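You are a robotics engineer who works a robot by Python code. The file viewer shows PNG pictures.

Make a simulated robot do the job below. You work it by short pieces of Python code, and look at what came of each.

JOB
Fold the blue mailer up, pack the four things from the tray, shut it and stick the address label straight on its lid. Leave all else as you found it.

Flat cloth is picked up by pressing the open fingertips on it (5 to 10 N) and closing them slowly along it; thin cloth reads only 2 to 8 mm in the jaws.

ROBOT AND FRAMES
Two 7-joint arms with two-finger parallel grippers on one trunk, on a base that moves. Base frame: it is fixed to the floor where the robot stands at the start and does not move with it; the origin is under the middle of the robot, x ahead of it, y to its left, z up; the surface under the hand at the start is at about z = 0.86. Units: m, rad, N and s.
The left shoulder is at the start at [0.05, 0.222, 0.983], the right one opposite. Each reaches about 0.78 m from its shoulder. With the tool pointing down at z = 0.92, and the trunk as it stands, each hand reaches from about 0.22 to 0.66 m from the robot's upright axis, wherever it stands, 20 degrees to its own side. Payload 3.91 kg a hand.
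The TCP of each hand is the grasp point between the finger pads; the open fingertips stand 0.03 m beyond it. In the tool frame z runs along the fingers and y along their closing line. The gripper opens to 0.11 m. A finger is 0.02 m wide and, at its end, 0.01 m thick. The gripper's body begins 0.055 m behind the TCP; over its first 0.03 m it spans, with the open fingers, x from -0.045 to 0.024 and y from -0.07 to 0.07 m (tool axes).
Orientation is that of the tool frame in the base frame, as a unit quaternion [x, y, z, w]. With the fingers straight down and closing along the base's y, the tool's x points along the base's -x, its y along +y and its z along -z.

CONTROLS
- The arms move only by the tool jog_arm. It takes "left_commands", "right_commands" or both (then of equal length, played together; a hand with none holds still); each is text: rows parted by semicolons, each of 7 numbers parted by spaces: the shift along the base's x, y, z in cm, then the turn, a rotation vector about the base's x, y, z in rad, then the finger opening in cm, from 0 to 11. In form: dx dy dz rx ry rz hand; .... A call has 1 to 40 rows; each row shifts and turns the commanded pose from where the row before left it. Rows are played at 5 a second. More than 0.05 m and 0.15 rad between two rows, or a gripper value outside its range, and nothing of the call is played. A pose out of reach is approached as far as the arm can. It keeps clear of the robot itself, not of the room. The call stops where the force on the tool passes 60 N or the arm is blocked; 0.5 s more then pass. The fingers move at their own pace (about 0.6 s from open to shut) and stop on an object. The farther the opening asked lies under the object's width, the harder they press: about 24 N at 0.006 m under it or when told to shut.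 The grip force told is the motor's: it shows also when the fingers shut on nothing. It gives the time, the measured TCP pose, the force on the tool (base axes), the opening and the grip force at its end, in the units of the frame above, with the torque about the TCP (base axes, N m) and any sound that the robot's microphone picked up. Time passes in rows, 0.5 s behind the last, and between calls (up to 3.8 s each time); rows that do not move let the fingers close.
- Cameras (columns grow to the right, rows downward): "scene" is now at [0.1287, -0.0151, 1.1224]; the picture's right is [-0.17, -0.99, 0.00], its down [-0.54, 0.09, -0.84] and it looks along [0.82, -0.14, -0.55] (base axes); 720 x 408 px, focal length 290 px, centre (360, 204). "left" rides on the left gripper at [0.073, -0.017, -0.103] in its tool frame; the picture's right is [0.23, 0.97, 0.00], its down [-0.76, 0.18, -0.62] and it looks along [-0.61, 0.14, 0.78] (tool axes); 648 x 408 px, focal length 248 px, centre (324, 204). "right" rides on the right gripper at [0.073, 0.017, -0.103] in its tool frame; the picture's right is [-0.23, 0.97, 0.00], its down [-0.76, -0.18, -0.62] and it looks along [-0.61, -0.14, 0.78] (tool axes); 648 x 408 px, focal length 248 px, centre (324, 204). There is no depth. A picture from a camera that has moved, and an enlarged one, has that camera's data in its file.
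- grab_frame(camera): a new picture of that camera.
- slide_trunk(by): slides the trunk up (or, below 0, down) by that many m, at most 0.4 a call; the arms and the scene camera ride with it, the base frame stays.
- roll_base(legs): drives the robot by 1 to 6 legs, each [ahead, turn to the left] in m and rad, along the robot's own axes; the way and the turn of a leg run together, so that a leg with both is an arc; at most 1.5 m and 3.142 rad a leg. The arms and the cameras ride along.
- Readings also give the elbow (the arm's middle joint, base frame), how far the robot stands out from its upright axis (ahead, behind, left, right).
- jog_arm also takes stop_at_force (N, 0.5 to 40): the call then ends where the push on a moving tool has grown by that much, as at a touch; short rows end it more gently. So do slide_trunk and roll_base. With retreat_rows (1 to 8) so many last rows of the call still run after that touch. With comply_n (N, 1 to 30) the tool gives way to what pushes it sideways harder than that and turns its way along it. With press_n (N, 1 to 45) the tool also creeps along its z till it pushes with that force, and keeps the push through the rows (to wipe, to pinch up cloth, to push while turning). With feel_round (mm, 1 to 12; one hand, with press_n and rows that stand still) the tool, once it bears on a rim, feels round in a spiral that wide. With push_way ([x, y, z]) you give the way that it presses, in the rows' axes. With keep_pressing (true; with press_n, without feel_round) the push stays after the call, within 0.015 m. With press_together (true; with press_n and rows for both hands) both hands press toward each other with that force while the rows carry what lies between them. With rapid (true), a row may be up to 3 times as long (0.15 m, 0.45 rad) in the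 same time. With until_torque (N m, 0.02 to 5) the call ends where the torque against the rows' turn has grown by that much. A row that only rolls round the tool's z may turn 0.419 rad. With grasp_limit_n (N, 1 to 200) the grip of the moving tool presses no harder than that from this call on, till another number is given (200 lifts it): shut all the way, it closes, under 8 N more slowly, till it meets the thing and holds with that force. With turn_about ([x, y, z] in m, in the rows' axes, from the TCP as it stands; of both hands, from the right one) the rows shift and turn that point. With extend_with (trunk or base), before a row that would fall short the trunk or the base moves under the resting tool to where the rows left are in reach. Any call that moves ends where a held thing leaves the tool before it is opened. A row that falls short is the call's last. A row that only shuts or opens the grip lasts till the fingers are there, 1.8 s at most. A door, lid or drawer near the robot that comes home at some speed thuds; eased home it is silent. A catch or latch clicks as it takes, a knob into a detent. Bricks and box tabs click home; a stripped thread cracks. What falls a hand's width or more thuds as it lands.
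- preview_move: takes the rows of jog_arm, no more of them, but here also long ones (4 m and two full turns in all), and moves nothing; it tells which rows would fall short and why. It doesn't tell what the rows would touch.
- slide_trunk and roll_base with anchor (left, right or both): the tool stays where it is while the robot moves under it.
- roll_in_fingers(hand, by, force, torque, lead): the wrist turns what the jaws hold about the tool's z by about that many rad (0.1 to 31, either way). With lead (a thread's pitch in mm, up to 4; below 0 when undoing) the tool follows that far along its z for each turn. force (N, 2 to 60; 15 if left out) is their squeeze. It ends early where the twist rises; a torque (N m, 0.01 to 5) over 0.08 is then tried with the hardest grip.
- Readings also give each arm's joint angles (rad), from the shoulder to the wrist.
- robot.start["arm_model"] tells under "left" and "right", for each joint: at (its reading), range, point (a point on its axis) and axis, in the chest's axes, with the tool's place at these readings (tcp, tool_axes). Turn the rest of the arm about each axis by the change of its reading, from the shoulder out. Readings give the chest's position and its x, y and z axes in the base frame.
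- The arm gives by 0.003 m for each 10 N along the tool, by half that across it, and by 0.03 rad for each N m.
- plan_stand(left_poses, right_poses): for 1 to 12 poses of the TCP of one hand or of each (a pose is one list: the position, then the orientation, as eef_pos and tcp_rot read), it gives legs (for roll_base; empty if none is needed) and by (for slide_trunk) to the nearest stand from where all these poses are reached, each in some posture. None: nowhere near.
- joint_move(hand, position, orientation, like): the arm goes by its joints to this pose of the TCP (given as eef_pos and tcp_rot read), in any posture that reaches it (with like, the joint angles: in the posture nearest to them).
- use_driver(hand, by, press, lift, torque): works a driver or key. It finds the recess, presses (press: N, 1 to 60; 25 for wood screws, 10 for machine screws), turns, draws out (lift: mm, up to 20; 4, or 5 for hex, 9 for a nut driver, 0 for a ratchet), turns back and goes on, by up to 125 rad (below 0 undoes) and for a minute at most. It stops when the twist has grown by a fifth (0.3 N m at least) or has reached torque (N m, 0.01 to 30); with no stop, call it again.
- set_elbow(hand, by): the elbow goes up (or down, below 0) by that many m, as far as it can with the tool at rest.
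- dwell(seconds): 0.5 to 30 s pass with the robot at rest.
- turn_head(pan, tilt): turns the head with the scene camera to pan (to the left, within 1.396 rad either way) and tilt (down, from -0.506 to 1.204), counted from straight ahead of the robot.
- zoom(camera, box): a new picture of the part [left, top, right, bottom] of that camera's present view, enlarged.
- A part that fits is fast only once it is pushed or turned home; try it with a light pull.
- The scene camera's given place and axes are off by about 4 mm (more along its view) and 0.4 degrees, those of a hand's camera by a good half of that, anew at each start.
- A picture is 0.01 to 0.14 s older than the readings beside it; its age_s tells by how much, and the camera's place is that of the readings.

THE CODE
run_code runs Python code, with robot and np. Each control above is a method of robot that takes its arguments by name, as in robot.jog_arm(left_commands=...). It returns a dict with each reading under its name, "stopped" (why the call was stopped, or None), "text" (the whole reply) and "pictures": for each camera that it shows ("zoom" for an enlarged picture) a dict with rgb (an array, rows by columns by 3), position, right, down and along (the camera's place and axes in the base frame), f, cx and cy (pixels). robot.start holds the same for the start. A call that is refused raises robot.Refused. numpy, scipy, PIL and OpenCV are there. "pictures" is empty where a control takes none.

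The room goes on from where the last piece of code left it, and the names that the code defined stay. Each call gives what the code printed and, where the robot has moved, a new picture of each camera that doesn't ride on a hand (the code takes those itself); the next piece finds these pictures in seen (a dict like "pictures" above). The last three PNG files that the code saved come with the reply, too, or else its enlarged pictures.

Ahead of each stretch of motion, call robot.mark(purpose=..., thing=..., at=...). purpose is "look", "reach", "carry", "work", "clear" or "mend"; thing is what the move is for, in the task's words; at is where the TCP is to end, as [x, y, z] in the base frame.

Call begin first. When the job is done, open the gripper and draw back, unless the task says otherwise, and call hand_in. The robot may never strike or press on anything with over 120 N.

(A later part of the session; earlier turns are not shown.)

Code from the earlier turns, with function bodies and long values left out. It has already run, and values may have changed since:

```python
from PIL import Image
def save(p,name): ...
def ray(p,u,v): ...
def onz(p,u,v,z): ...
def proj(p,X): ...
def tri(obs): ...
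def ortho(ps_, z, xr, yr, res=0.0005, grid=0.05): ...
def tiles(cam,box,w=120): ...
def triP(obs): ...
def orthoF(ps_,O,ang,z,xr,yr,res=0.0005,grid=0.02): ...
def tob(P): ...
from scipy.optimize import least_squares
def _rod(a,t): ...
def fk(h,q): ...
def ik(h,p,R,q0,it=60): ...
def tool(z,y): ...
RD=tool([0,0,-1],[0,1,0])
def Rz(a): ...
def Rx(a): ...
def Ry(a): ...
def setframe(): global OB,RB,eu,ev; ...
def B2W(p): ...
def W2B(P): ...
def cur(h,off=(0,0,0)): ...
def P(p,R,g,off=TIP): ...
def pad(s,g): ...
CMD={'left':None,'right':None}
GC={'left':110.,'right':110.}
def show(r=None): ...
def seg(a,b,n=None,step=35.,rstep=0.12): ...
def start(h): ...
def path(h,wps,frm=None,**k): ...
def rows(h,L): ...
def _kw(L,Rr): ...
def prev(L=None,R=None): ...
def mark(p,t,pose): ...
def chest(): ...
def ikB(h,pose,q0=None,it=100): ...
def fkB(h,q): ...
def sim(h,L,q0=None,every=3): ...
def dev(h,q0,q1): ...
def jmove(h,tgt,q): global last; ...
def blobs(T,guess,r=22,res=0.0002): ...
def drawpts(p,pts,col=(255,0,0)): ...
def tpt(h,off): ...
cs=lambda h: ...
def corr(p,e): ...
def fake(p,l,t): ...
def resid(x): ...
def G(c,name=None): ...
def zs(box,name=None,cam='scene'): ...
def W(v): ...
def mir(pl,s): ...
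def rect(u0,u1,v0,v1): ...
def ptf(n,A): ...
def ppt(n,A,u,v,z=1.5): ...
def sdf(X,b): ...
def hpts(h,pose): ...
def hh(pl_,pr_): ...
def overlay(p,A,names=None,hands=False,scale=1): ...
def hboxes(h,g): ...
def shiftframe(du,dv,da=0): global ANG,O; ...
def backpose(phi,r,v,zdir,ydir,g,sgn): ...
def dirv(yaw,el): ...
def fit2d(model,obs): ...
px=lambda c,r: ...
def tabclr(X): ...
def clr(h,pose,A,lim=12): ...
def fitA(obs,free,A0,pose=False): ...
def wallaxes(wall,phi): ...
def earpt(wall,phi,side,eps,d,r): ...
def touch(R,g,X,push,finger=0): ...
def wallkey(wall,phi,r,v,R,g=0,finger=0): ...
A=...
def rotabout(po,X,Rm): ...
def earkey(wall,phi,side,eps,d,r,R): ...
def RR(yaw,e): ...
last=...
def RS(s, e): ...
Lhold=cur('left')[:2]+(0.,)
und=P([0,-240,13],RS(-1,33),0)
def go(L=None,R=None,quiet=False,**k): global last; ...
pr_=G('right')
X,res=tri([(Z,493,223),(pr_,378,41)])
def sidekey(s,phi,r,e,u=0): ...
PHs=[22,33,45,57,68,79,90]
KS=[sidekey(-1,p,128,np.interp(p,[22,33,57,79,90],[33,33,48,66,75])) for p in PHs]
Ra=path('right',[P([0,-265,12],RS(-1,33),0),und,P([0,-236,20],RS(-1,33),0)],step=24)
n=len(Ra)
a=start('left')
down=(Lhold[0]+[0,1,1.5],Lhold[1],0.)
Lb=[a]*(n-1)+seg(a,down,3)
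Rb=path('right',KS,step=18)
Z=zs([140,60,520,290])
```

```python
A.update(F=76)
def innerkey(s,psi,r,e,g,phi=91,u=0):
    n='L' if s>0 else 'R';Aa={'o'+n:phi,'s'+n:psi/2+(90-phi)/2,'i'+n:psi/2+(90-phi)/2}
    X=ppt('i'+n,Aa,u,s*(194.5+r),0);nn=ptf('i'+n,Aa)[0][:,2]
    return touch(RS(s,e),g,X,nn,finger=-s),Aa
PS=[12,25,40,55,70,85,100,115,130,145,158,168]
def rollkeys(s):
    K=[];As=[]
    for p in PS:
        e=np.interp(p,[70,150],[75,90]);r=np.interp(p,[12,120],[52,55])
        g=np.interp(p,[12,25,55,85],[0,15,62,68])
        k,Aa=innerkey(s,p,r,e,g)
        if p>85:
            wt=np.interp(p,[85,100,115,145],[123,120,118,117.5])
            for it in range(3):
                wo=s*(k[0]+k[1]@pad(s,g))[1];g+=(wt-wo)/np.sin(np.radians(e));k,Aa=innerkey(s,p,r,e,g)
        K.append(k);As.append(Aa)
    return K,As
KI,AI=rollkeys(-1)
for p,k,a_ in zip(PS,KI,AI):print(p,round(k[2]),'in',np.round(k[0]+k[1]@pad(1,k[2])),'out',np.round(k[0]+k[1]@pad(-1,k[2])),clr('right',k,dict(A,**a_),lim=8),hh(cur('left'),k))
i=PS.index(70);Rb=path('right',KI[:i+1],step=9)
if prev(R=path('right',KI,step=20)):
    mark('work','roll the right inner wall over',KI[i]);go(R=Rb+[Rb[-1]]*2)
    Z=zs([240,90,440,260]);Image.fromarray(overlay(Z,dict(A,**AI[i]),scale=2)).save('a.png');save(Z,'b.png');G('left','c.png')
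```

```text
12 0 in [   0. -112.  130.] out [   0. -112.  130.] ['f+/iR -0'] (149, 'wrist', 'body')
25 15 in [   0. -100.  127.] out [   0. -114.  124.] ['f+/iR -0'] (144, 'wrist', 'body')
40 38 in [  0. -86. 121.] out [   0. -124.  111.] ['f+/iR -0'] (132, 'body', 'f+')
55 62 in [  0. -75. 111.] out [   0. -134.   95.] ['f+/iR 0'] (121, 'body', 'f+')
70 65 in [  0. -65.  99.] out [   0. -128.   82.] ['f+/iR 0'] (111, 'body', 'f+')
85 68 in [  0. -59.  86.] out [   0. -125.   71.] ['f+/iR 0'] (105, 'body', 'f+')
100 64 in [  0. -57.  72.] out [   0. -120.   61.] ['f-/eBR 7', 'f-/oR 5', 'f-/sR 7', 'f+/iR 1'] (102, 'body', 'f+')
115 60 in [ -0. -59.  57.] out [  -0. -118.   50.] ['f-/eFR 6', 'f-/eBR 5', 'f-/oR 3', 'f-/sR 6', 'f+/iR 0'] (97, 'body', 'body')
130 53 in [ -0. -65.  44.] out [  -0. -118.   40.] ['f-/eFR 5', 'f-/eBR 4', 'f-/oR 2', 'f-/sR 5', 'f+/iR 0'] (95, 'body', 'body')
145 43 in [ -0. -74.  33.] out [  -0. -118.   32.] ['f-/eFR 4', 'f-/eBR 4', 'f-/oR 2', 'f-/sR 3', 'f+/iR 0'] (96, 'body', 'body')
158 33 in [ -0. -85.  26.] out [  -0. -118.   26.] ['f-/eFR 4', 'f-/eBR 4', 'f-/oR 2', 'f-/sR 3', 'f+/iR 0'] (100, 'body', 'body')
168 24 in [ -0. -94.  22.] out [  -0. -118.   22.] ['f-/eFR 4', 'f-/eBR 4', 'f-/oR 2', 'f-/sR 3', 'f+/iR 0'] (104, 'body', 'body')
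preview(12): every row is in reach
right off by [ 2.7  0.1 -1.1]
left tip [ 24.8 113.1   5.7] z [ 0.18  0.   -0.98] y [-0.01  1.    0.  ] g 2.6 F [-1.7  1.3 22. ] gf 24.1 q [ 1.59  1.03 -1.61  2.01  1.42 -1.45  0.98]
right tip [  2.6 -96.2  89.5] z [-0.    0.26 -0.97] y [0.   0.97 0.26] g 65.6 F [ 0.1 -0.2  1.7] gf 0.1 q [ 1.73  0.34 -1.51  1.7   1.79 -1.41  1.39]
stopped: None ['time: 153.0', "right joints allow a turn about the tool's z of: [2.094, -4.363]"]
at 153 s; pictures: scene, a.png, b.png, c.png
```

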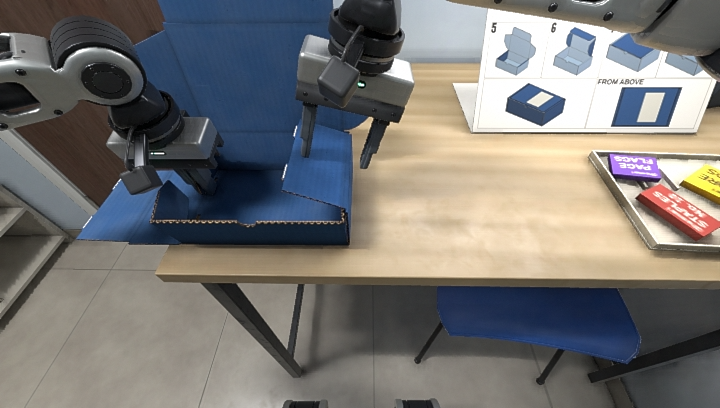

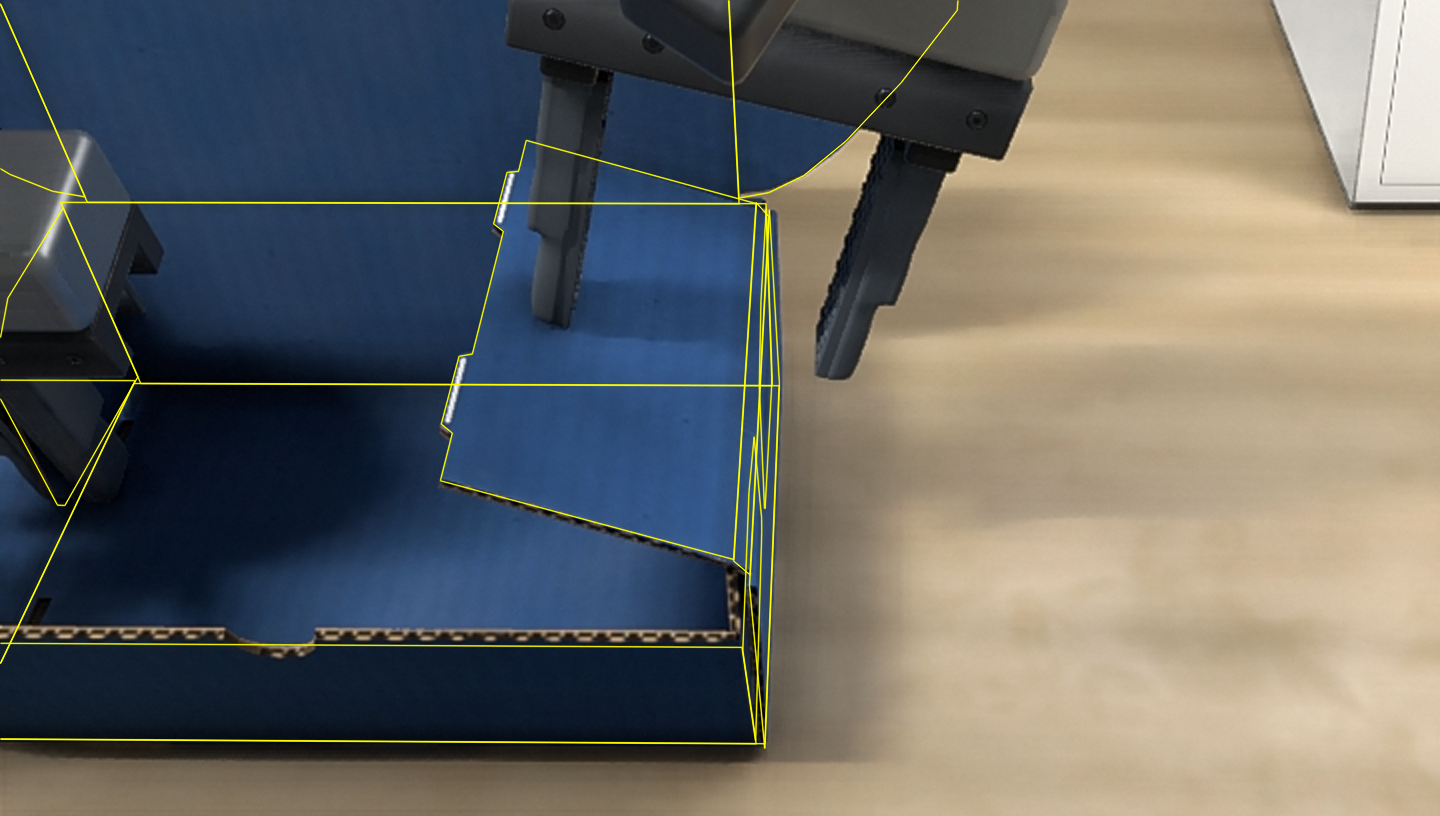

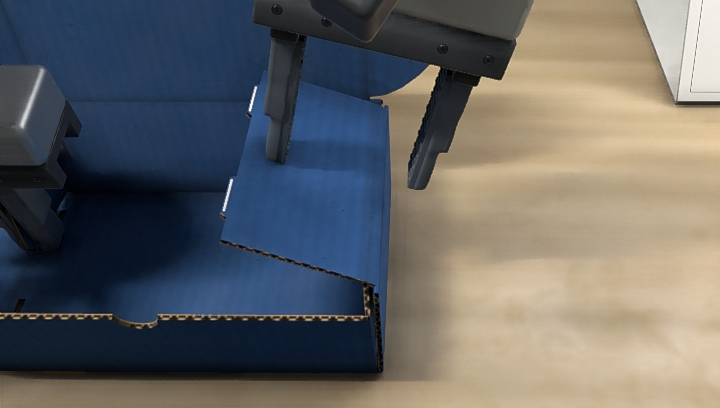

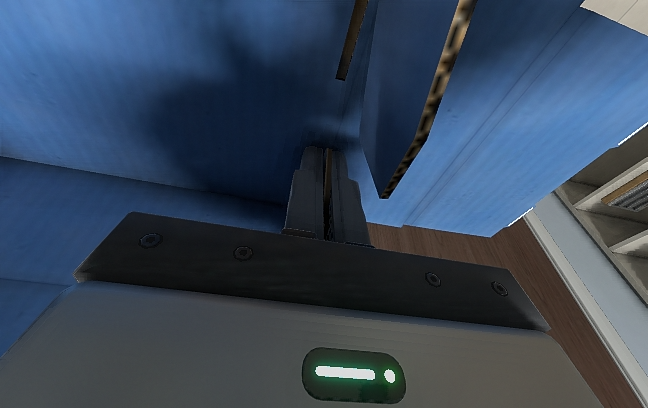

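```python
j=PS.index(145);Rb=path('right',KI[i+1:j+1],step=6)
mark('work','roll the right inner wall over',KI[j]);go(R=Rb+[Rb[-1]]*2,stop_at_force=10)
Z=zs([240,90,440,260]);Image.fromarray(overlay(Z,dict(A,F=85,**AI[j]),scale=2)).save('a.png');save(Z,'b.png');G('right','c.png')
```

```text
left tip [ 24.8 113.1   5.7] z [ 0.18  0.   -0.98] y [-0.01  1.    0.  ] g 2.6 F [-2.2  1.  20.8] gf 23.9 q [ 1.59  1.03 -1.61  2.01  1.42 -1.45  0.98]
right tip [ -2.6 -93.5  44.9] z [ 0.    0.04 -1.  ] y [0.   1.   0.04] g 44.8 F [ 0.4 -4.3  2.5] gf 6.0 q [ 1.72  0.19 -1.62  1.62  1.72 -1.5   1.44]
stopped: stopped in row 13 (right hand): the force on the tool changed by as much as was asked; the commanded pose now lies on the row's line, as far along as the tool got ['time: 156.2', "right joints allow a turn about the tool's z of: [1.571, -4.363]", "stopped in row 13 (right hand): the force on the tool changed by as much as was asked; the commanded pose now lies on the row's line, as far along as the tool got"]
at 156 s; pictures: scene, a.png, b.png, c.png
```

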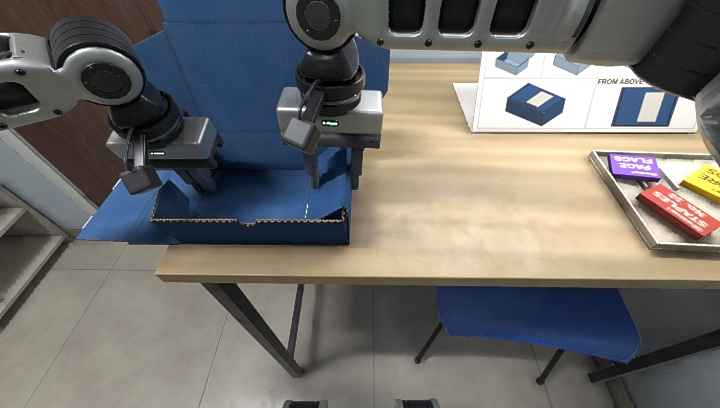

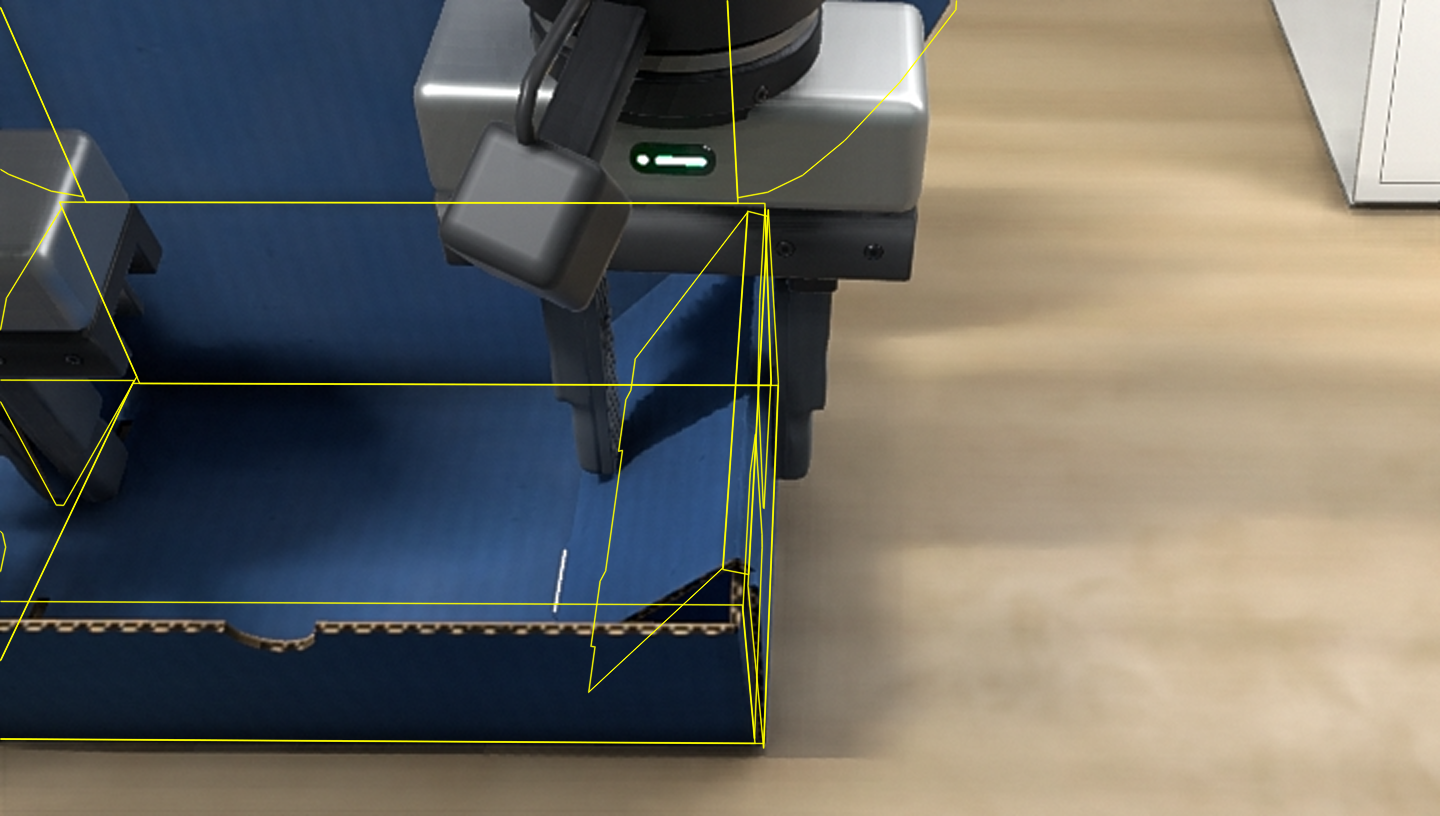

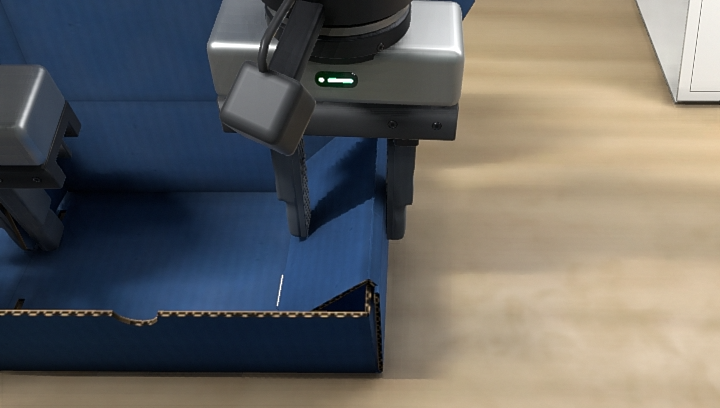

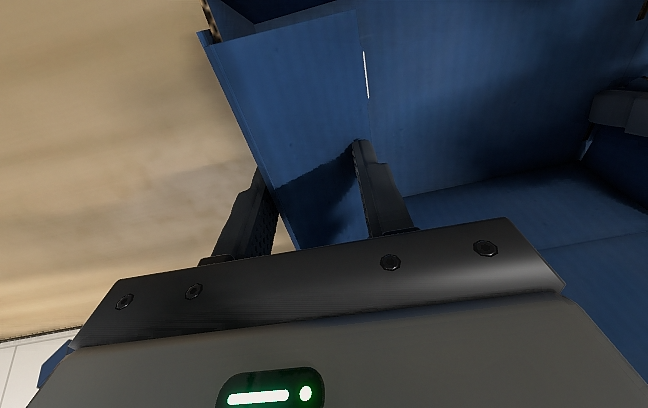

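```python
Z=zs([300,190,380,250]);save(Z,'a.png')
Zr=zs([170,0,290,76],cam='right');save(Zr,'b.png')
pr_=G('right');ps_=G('scene');Z2=zs([240,90,440,260])
A2=fitA([(pr_,'iR',(-68.5,-265.5),(354,11)),(pr_,'iR',(-71.5,-194.5),(214,43)),(pr_,'oR',(-75.5,-188),(196,33)),(Z2,'iR',(-39,-267),(280,290)),(Z2,'F',(-146.3,-112),(368,315)),(Z2,'F',(-146.3,-12),(158,314))],['F','oR','sR','iR'],dict(A,F=81,oR=91,sR=50,iR=80))
Image.fromarray(overlay(Z,A2,names=['F','eFR','oR','sR','iR'],scale=2)).save('c.png')
```

```text
{'B': 85.5, 'lid': 1, 'eBL': 90, 'F': 79.3, 'eFL': 80, 'eBR': 90, 'eFR': 90, 'oR': 89.9, 'sR': 43.8, 'iR': 88.8} [] res [ 0.1 -3.5 -1.4 -1.7 -0.5 -2.5  0.5  0.6  1.3  0.2  2.1  0.2]
at 156 s; pictures: a.png, b.png, c.png
```

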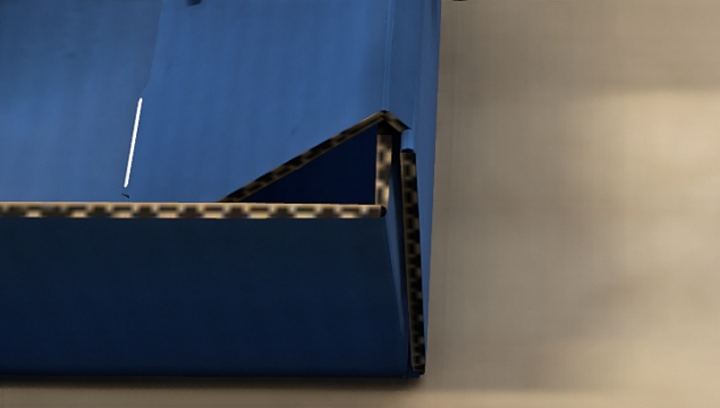

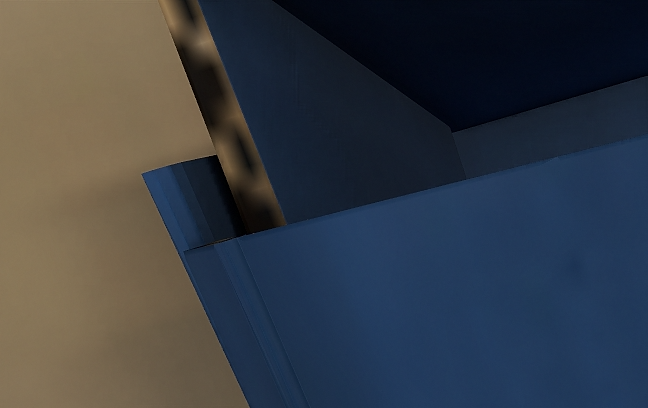

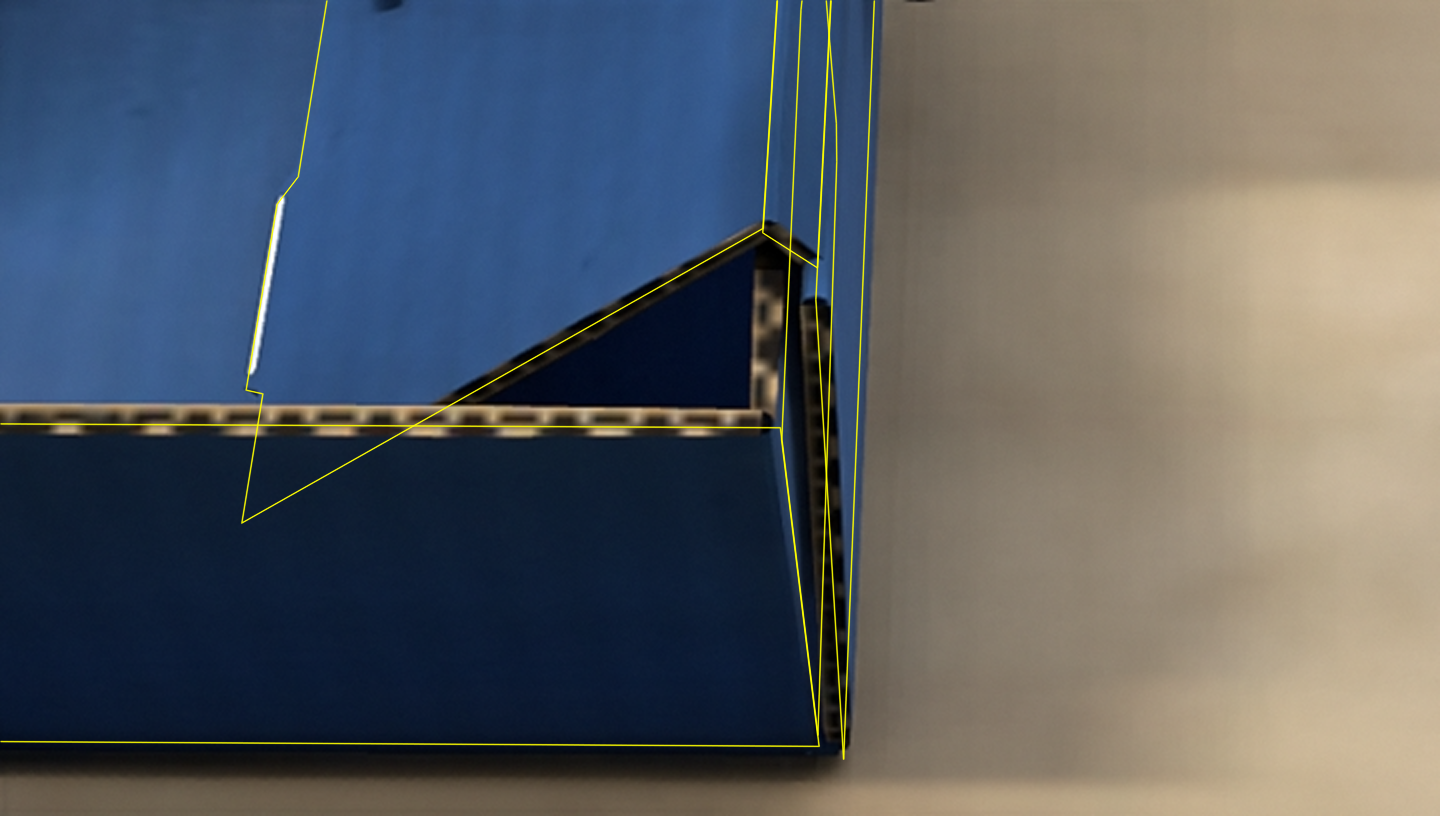

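```python
A.update(F=80,oR=90,sR=44,iR=89)
a=start('left');pm,Rm,_=cur('left')
RY=Rz(-90)@RD
o1=(pm+[0,3,1],Rm,12.);o2=(pm+[0,6,4],Rm,26.)
o3=(pm-Rm[:,2]*50+[0,7,0],Rm,26.);o4=P([5,120,88],Rz(-20)@Ry(-6)@RD,28)
over=P([0,122,84],RY,30)
La=path('left',[(o1,{'n':1}),(o2,{'n':1}),o3,o4,over],step=26,rstep=0.13)
Ab=dict(A,B=80,eBL=82)
for w in La[2:]:print(np.round(w[0]),clr('left',w,Ab,lim=8),hh(w,cur('right')))
if prev(L=La):
    mark('mend','draw the front and back walls upright by the left ears',over);go(L=La)
    pl_=G('left');Z=zs([120,90,400,260])
    Image.fromarray(overlay(pl_,Ab,scale=2)).save('a.png');Image.fromarray(overlay(Z,Ab,scale=2)).save('b.png')
```

```text
[ 15. 119.  62.] [] (102, 'body', 'body')
[ 10. 120.  84.] [] (103, 'body', 'body')
[  8. 120.  96.] [] (103, 'body', 'body')
[  5. 121. 107.] [] (103, 'body', 'body')
[  2. 121. 118.] [] (104, 'body', 'body')
[  2. 121. 117.] [] (104, 'body', 'body')
[  2. 121. 117.] [] (105, 'body', 'body')
[  1. 121. 117.] [] (107, 'body', 'body')
[  1. 121. 116.] [] (109, 'xbox', 'body')
[  1. 122. 116.] [] (109, 'xbox', 'body')
[  1. 122. 116.] [] (109, 'xbox', 'body')
[  1. 122. 115.] [] (111, 'xbox', 'body')
[  0. 122. 115.] [] (113, 'xbox', 'body')
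[  0. 122. 114.] [] (116, 'xbox', 'body')
[  0. 122. 114.] [] (119, 'xbox', 'body')
preview(17): every row is in reach
left tip [ 13.5 122.1  57.7] z [ 0.15 -0.   -0.99] y [0.05 1.   0.01] g 32.7 F [-0.1  0.3 -1. ] gf 0.6 q [ 1.68  1.06 -1.52  2.02  1.56 -1.59  0.88]
right tip [  1.9 -91.1  44.6] z [-0.    0.05 -1.  ] y [-0.    1.    0.05] g 46.2 F [-0.3  0.   0.5] gf 3.3 q [ 1.72  0.19 -1.61  1.62  1.73 -1.5   1.44]
stopped: stopped in row 6 (right hand): the held thing left the tool; the commanded pose is now the measured one ['time: 157.8', "left joints allow a turn about the tool's z of: [3.84, -2.094]", 'stopped in row 6 (right hand): the held thing left the tool; the commanded pose is now the measured one']
at 158 s; pictures: scene, a.png, b.png
```

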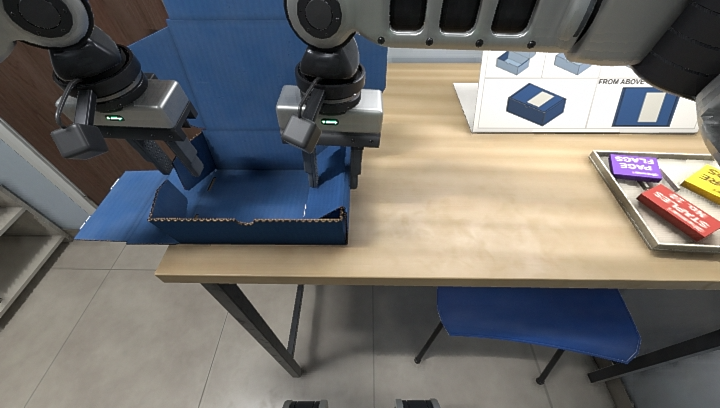

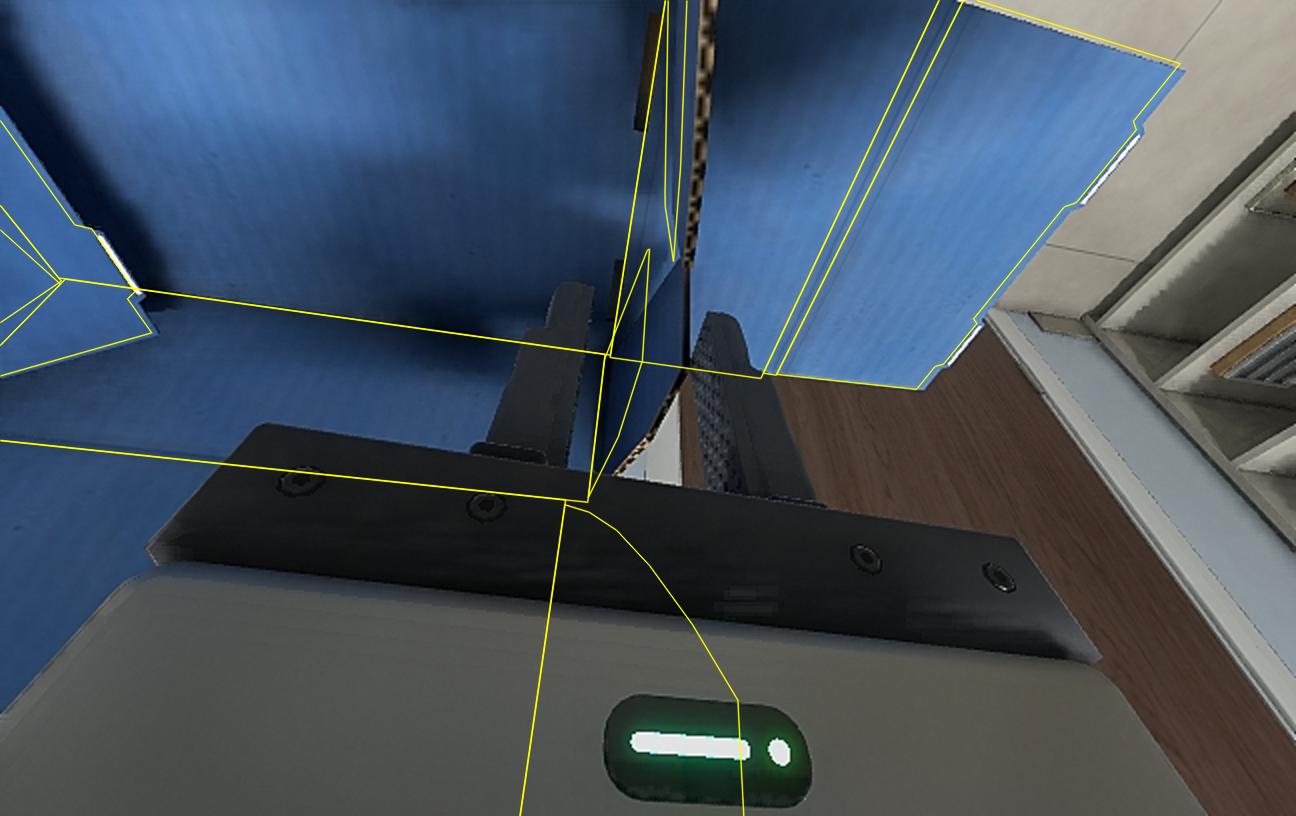

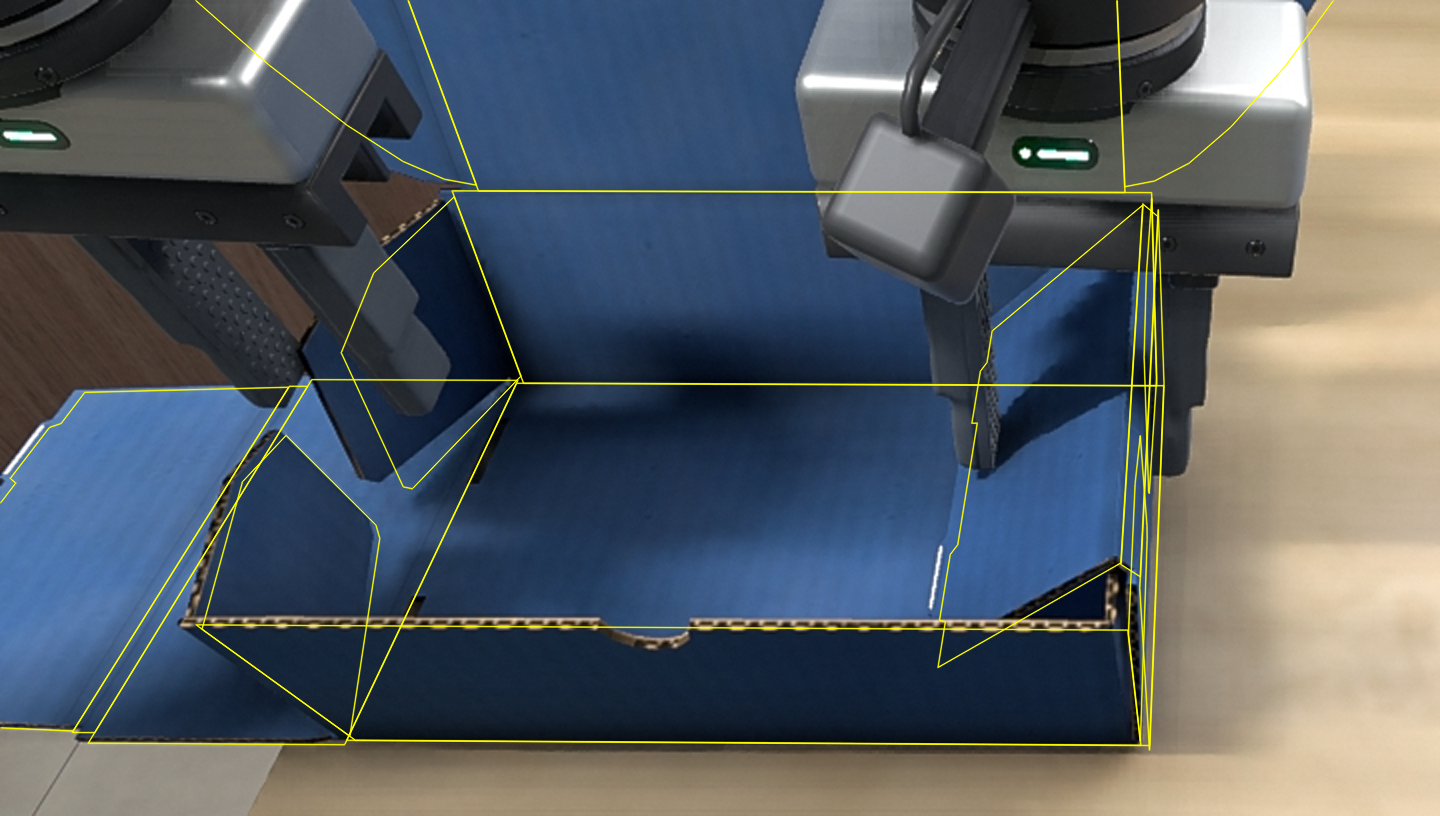

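```python
def fitA(obs,free,A0,pose=False):
    def f(x):
        A=dict(A0);A.update(dict(zip(free,x)));r=[]
        for p,n,(u,v),uv in obs:
            X=ppt(n,A,u,v)
            if pose:X=Rz(x[-1])@X+[x[-3],x[-2],0]
            uu,w=proj(p,B2W(X));r+=list((uu-np.array(uv))/p['f']*w*1000)
        return np.array(r)
    s=least_squares(f,[A0.get(k,0.) for k in free]+([0,0,0] if pose else []))
    A=dict(A0);A.update({k:round(float(x),1) for k,x in zip(free,s.x)});print({k:A[k] for k in free},np.round(s.x[len(free):],1),'res',np.round(s.fun,1))
    if pose: shiftframe(*s.x[-3:])
    return A
A=fitA([(Z,'F',(-146.3,112),(92,311)),(Z,'F',(-146.3,-112),(557,313)),(Z,'oL',(-75.5,188),(38,370)),(Z,'eFL',(-128,181),(137,215)),(Z,'eBL',(129,181),(151,174)),(Z,'eBL',(80,181),(181,238)),(Z,'B',(147,112),(221,95)),
 (pl_,'iL',(68.5,265.5),(463,194.5)),(pl_,'iL',(-68.5,265.5),(593,35)),(pl_,'eBL',(129,181),(343,186)),(pl_,'eFL',(-128,181),(345,131)),(Z,'base',(-74,-114.5),(571,372))],['F','B','eFL','eBL'],Ab,pose=True)
Image.fromarray(overlay(Z,A,scale=2)).save('a.png')
for n,q in(('eFL',(-128,181)),('eFL',(-134,170)),('eBL',(129,181)),('eBL',(135,170))):print(n,np.round(ppt(n,A,*q),1))
```

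```text
{'F': 80.0, 'B': 79.9, 'eFL': 79.6, 'eBL': 73.4} [1.  3.5 0.1] res [-0.   0.1  0.1  0.   0.5  0.4 -0.3  1.  -0.8 -0.5  0.6  1.4 -0.1 -0.2
 -1.5  0.9  0.8 -0.8 -0.1  0.5 -0.4  0.9 -1.1 -0.7]
eFL [-16.5 124.5  66.5]
eFL [-28.2 122.5  70.5]
eBL [ 18.5 131.7  67.2]
eBL [ 30.  128.6  71.3]
at 158 s; pictures: a.png
```

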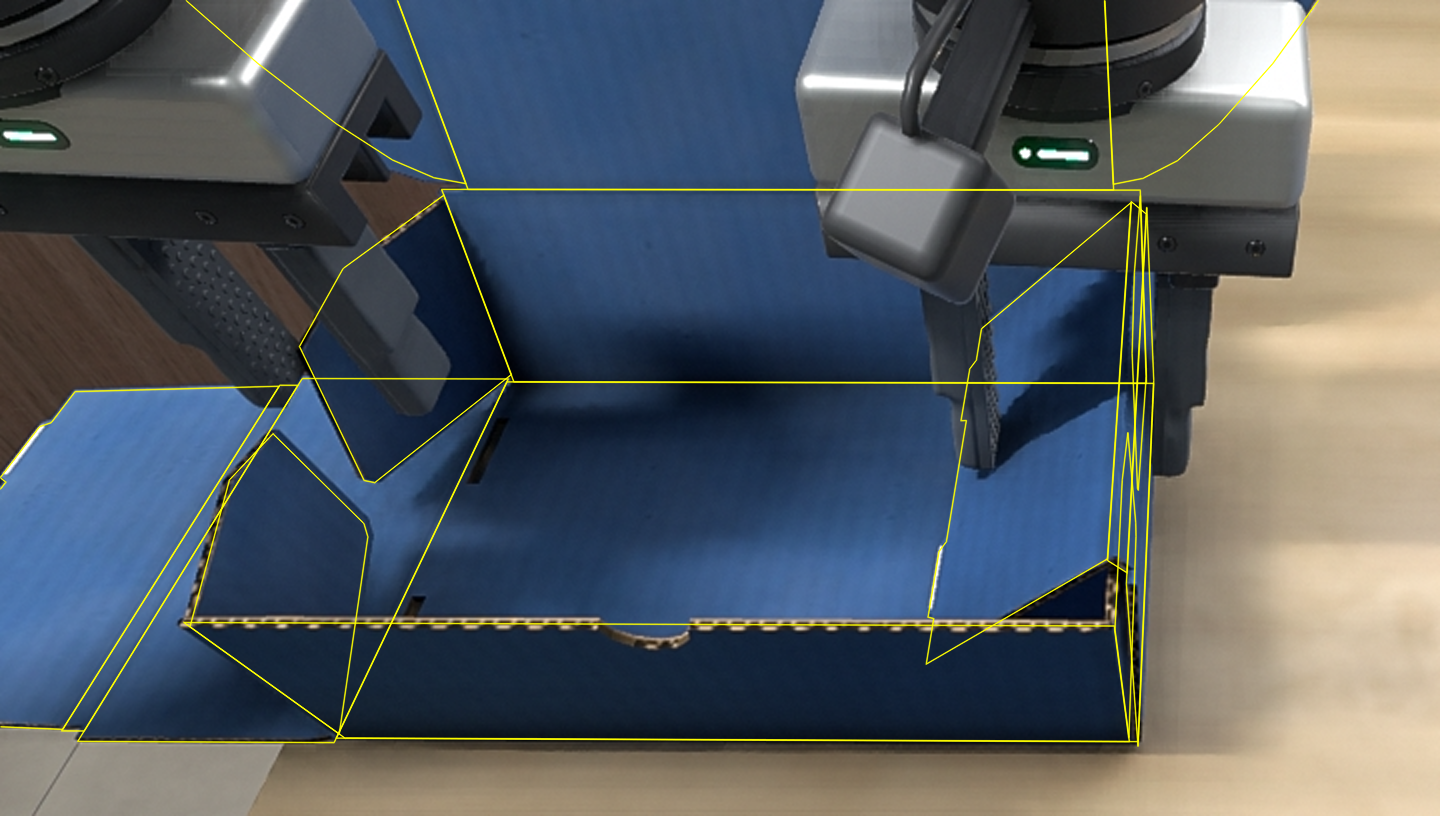

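```python
GC['right']=44.;CMD['right']=cur('right')[:2]+(44.,);CMD['left']=cur('left')[:2]+(32.,)
o4=P([6,124,88],Rz(-20)@Ry(-6)@RD,32);over=P([1,127,82],RY,32);on=P([1,127,72],RY,32)
La=path('left',[o4,over,(on,{'n':2})],step=26,rstep=0.13)
mark('mend','draw the front and back walls upright by the left ears',on);go(L=La)
if last['stopped'] is None:
    a=start('left')
    go(L=[a]*4,press_n=5,push_way=[0,0,-1],keep_pressing=True)
    Z=zs([120,90,400,260]);Image.fromarray(overlay(Z,A,scale=2)).save('a.png');G('left','b.png')
```

```text
left tip [  0.5 126.5  75.9] z [ 0.  0. -1.] y [1. 0. 0.] g 31.7 F [ 0.8 -0.3  0.5] gf 0.1 q [ 1.67  1.03 -1.46  1.92  1.69 -1.74 -0.68]
right tip [ -2.7 -94.7  45.6] z [ 0.    0.05 -1.  ] y [0.   1.   0.05] g 43.6 F [-0.5  0.1  0.2] gf 0.8 q [ 1.72  0.19 -1.62  1.62  1.72 -1.5   1.44]
stopped: stopped in row 15 (right hand): the held thing left the tool; the commanded pose is now the measured one ['time: 161.6', "left joints allow a turn about the tool's z of: [2.269, -3.665]", 'stopped in row 15 (right hand): the held thing left the tool; the commanded pose is now the measured one']
at 162 s; pictures: scene
```

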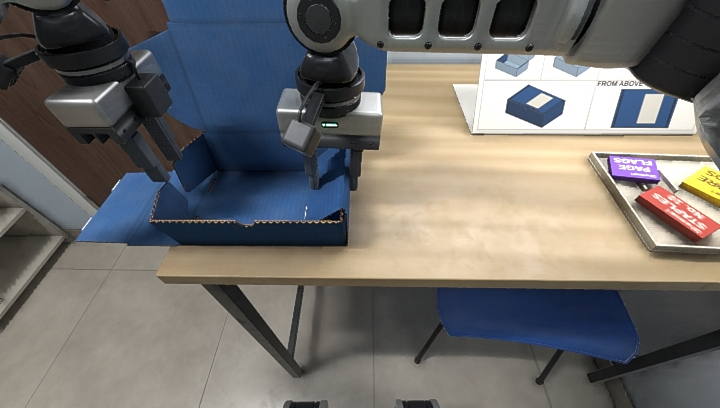

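```python
Z=zs([120,90,400,260]);Image.fromarray(overlay(Z,A,scale=2)).save('a.png');Image.fromarray(overlay(G('left'),A,scale=2)).save('b.png');zs([300,190,380,250],'c.png');print(last['chest position'])
```

```text
[0.2036, 0.2007, 1.0866]
at 162 s; pictures: a.png, b.png, c.png
```

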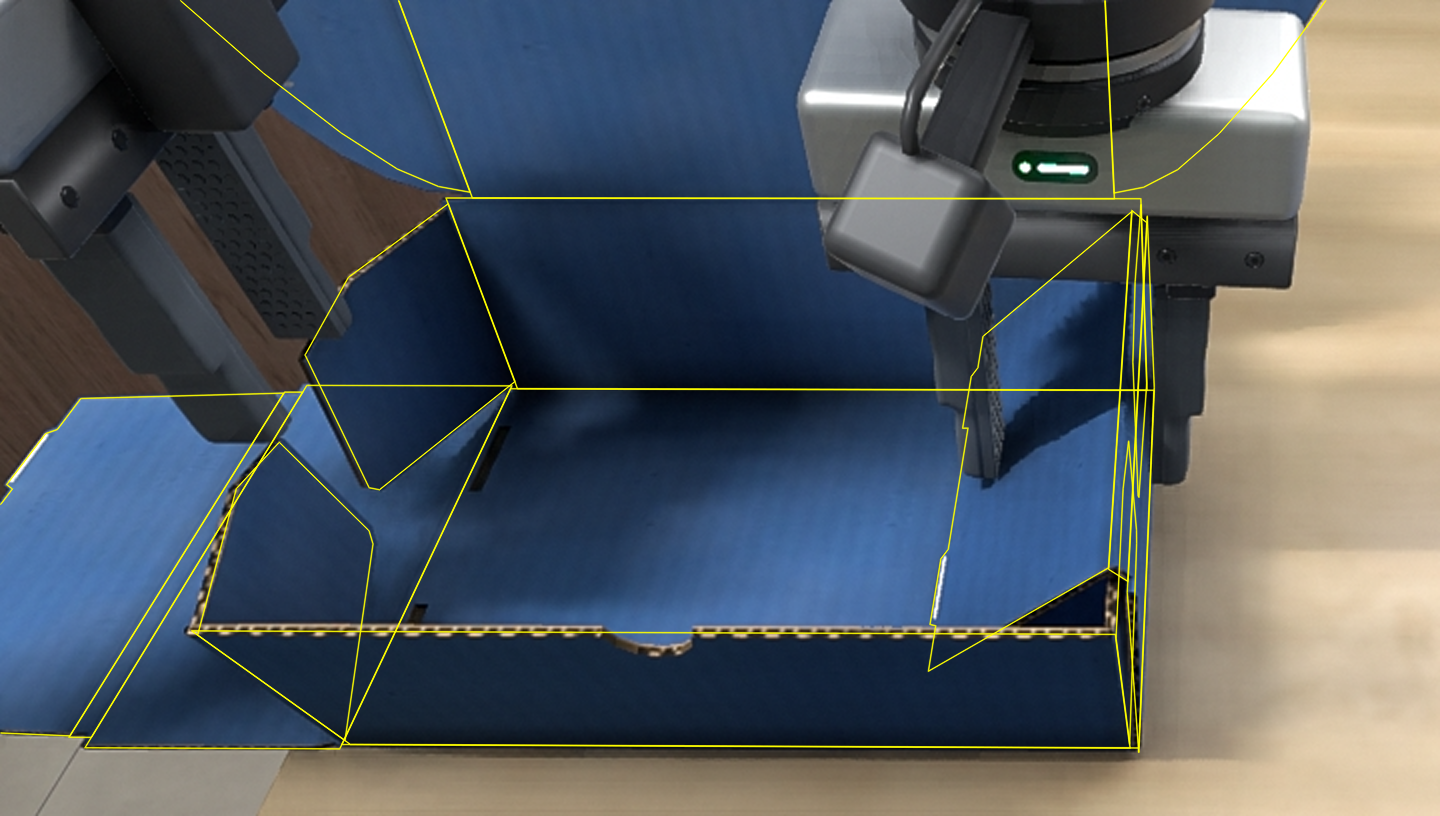

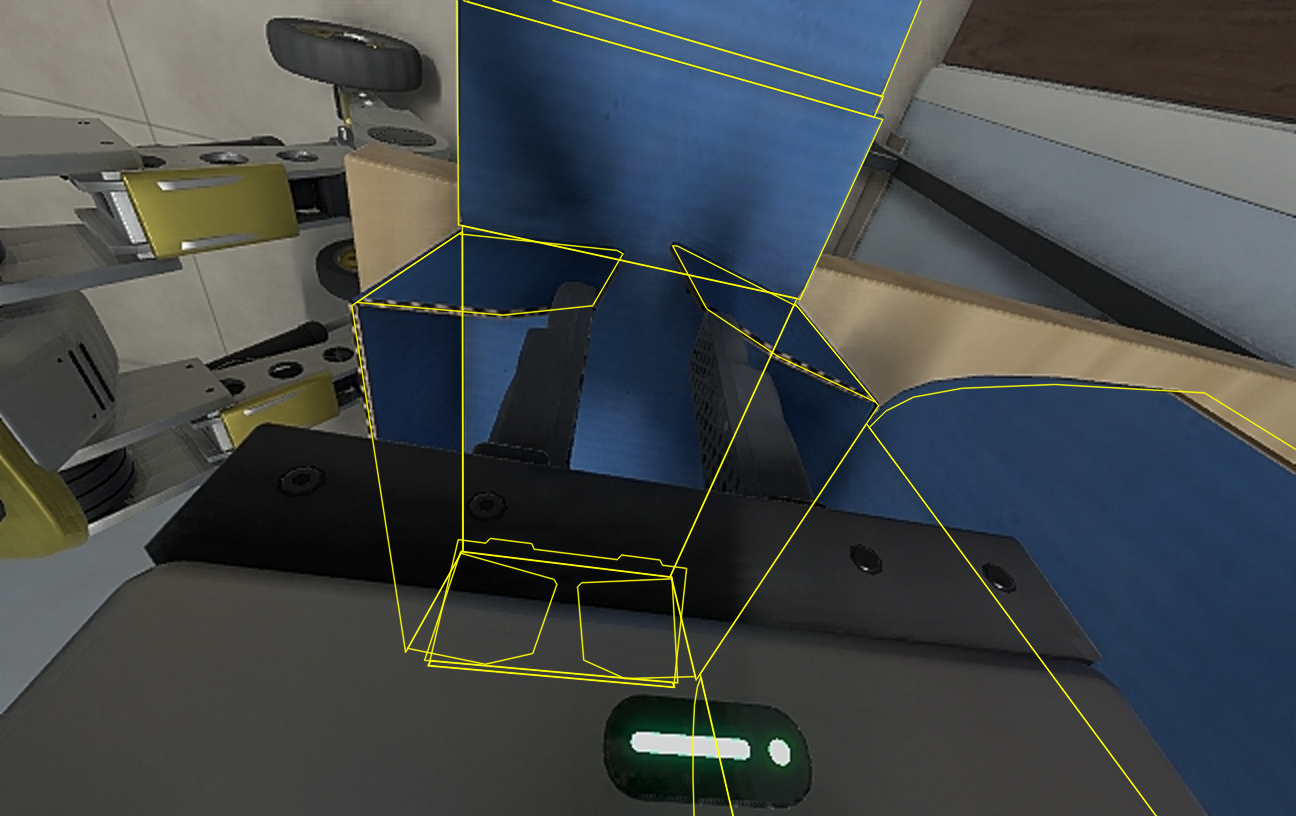

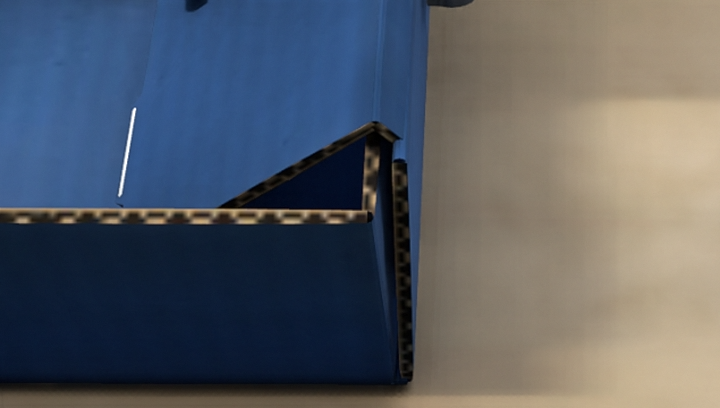

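```python
CMD['right']=cur('right')[:2]+(43.,);GC['right']=43.
a=(cur('left')[0],RY,32.);CMD['left']=a
L=[(a[0]+[0,0,-3],RY,32.),(a[0]+[0,0,-6],RY,32.),(a[0]+[0,0,-6.5],RY,32.),(a[0]+[0,0,-7],RY,32.),(a[0]+[0,0,-7],RY,32.)]
for k,g in enumerate((28,24,20,16,12,8)): L.append((a[0]+[0,0,-7-1.5*(k+1)],RY,float(g)))
L+=[L[-1]]*2
go(L=L,press_n=5,push_way=[0,0,-1],keep_pressing=True)
Z=zs([120,90,400,260]);A1=dict(A,F=89,B=89);Image.fromarray(overlay(Z,A1,scale=2)).save('a.png');Image.fromarray(overlay(G('left'),A1,scale=2)).save('b.png');zs([300,190,380,250],'c.png')
```

```text
left tip [  0.6 126.4  63. ] z [ 0.  0. -1.] y [ 1. -0.  0.] g 6.6 F [0.1 0.8 3.4] gf 0.0 q [ 1.64  1.03 -1.47  1.93  1.66 -1.71 -0.68]
right tip [ -2.7 -95.3  45.5] z [ 0.    0.05 -1.  ] y [0.   1.   0.05] g 43.6 F [ 0.5 -0.6  0.2] gf 0.8 q [ 1.72  0.19 -1.62  1.62  1.72 -1.5   1.44]
stopped: None ['time: 164.8', "left joints allow a turn about the tool's z of: [2.269, -3.665]"]
at 165 s; pictures: scene, a.png, b.png, c.png
```

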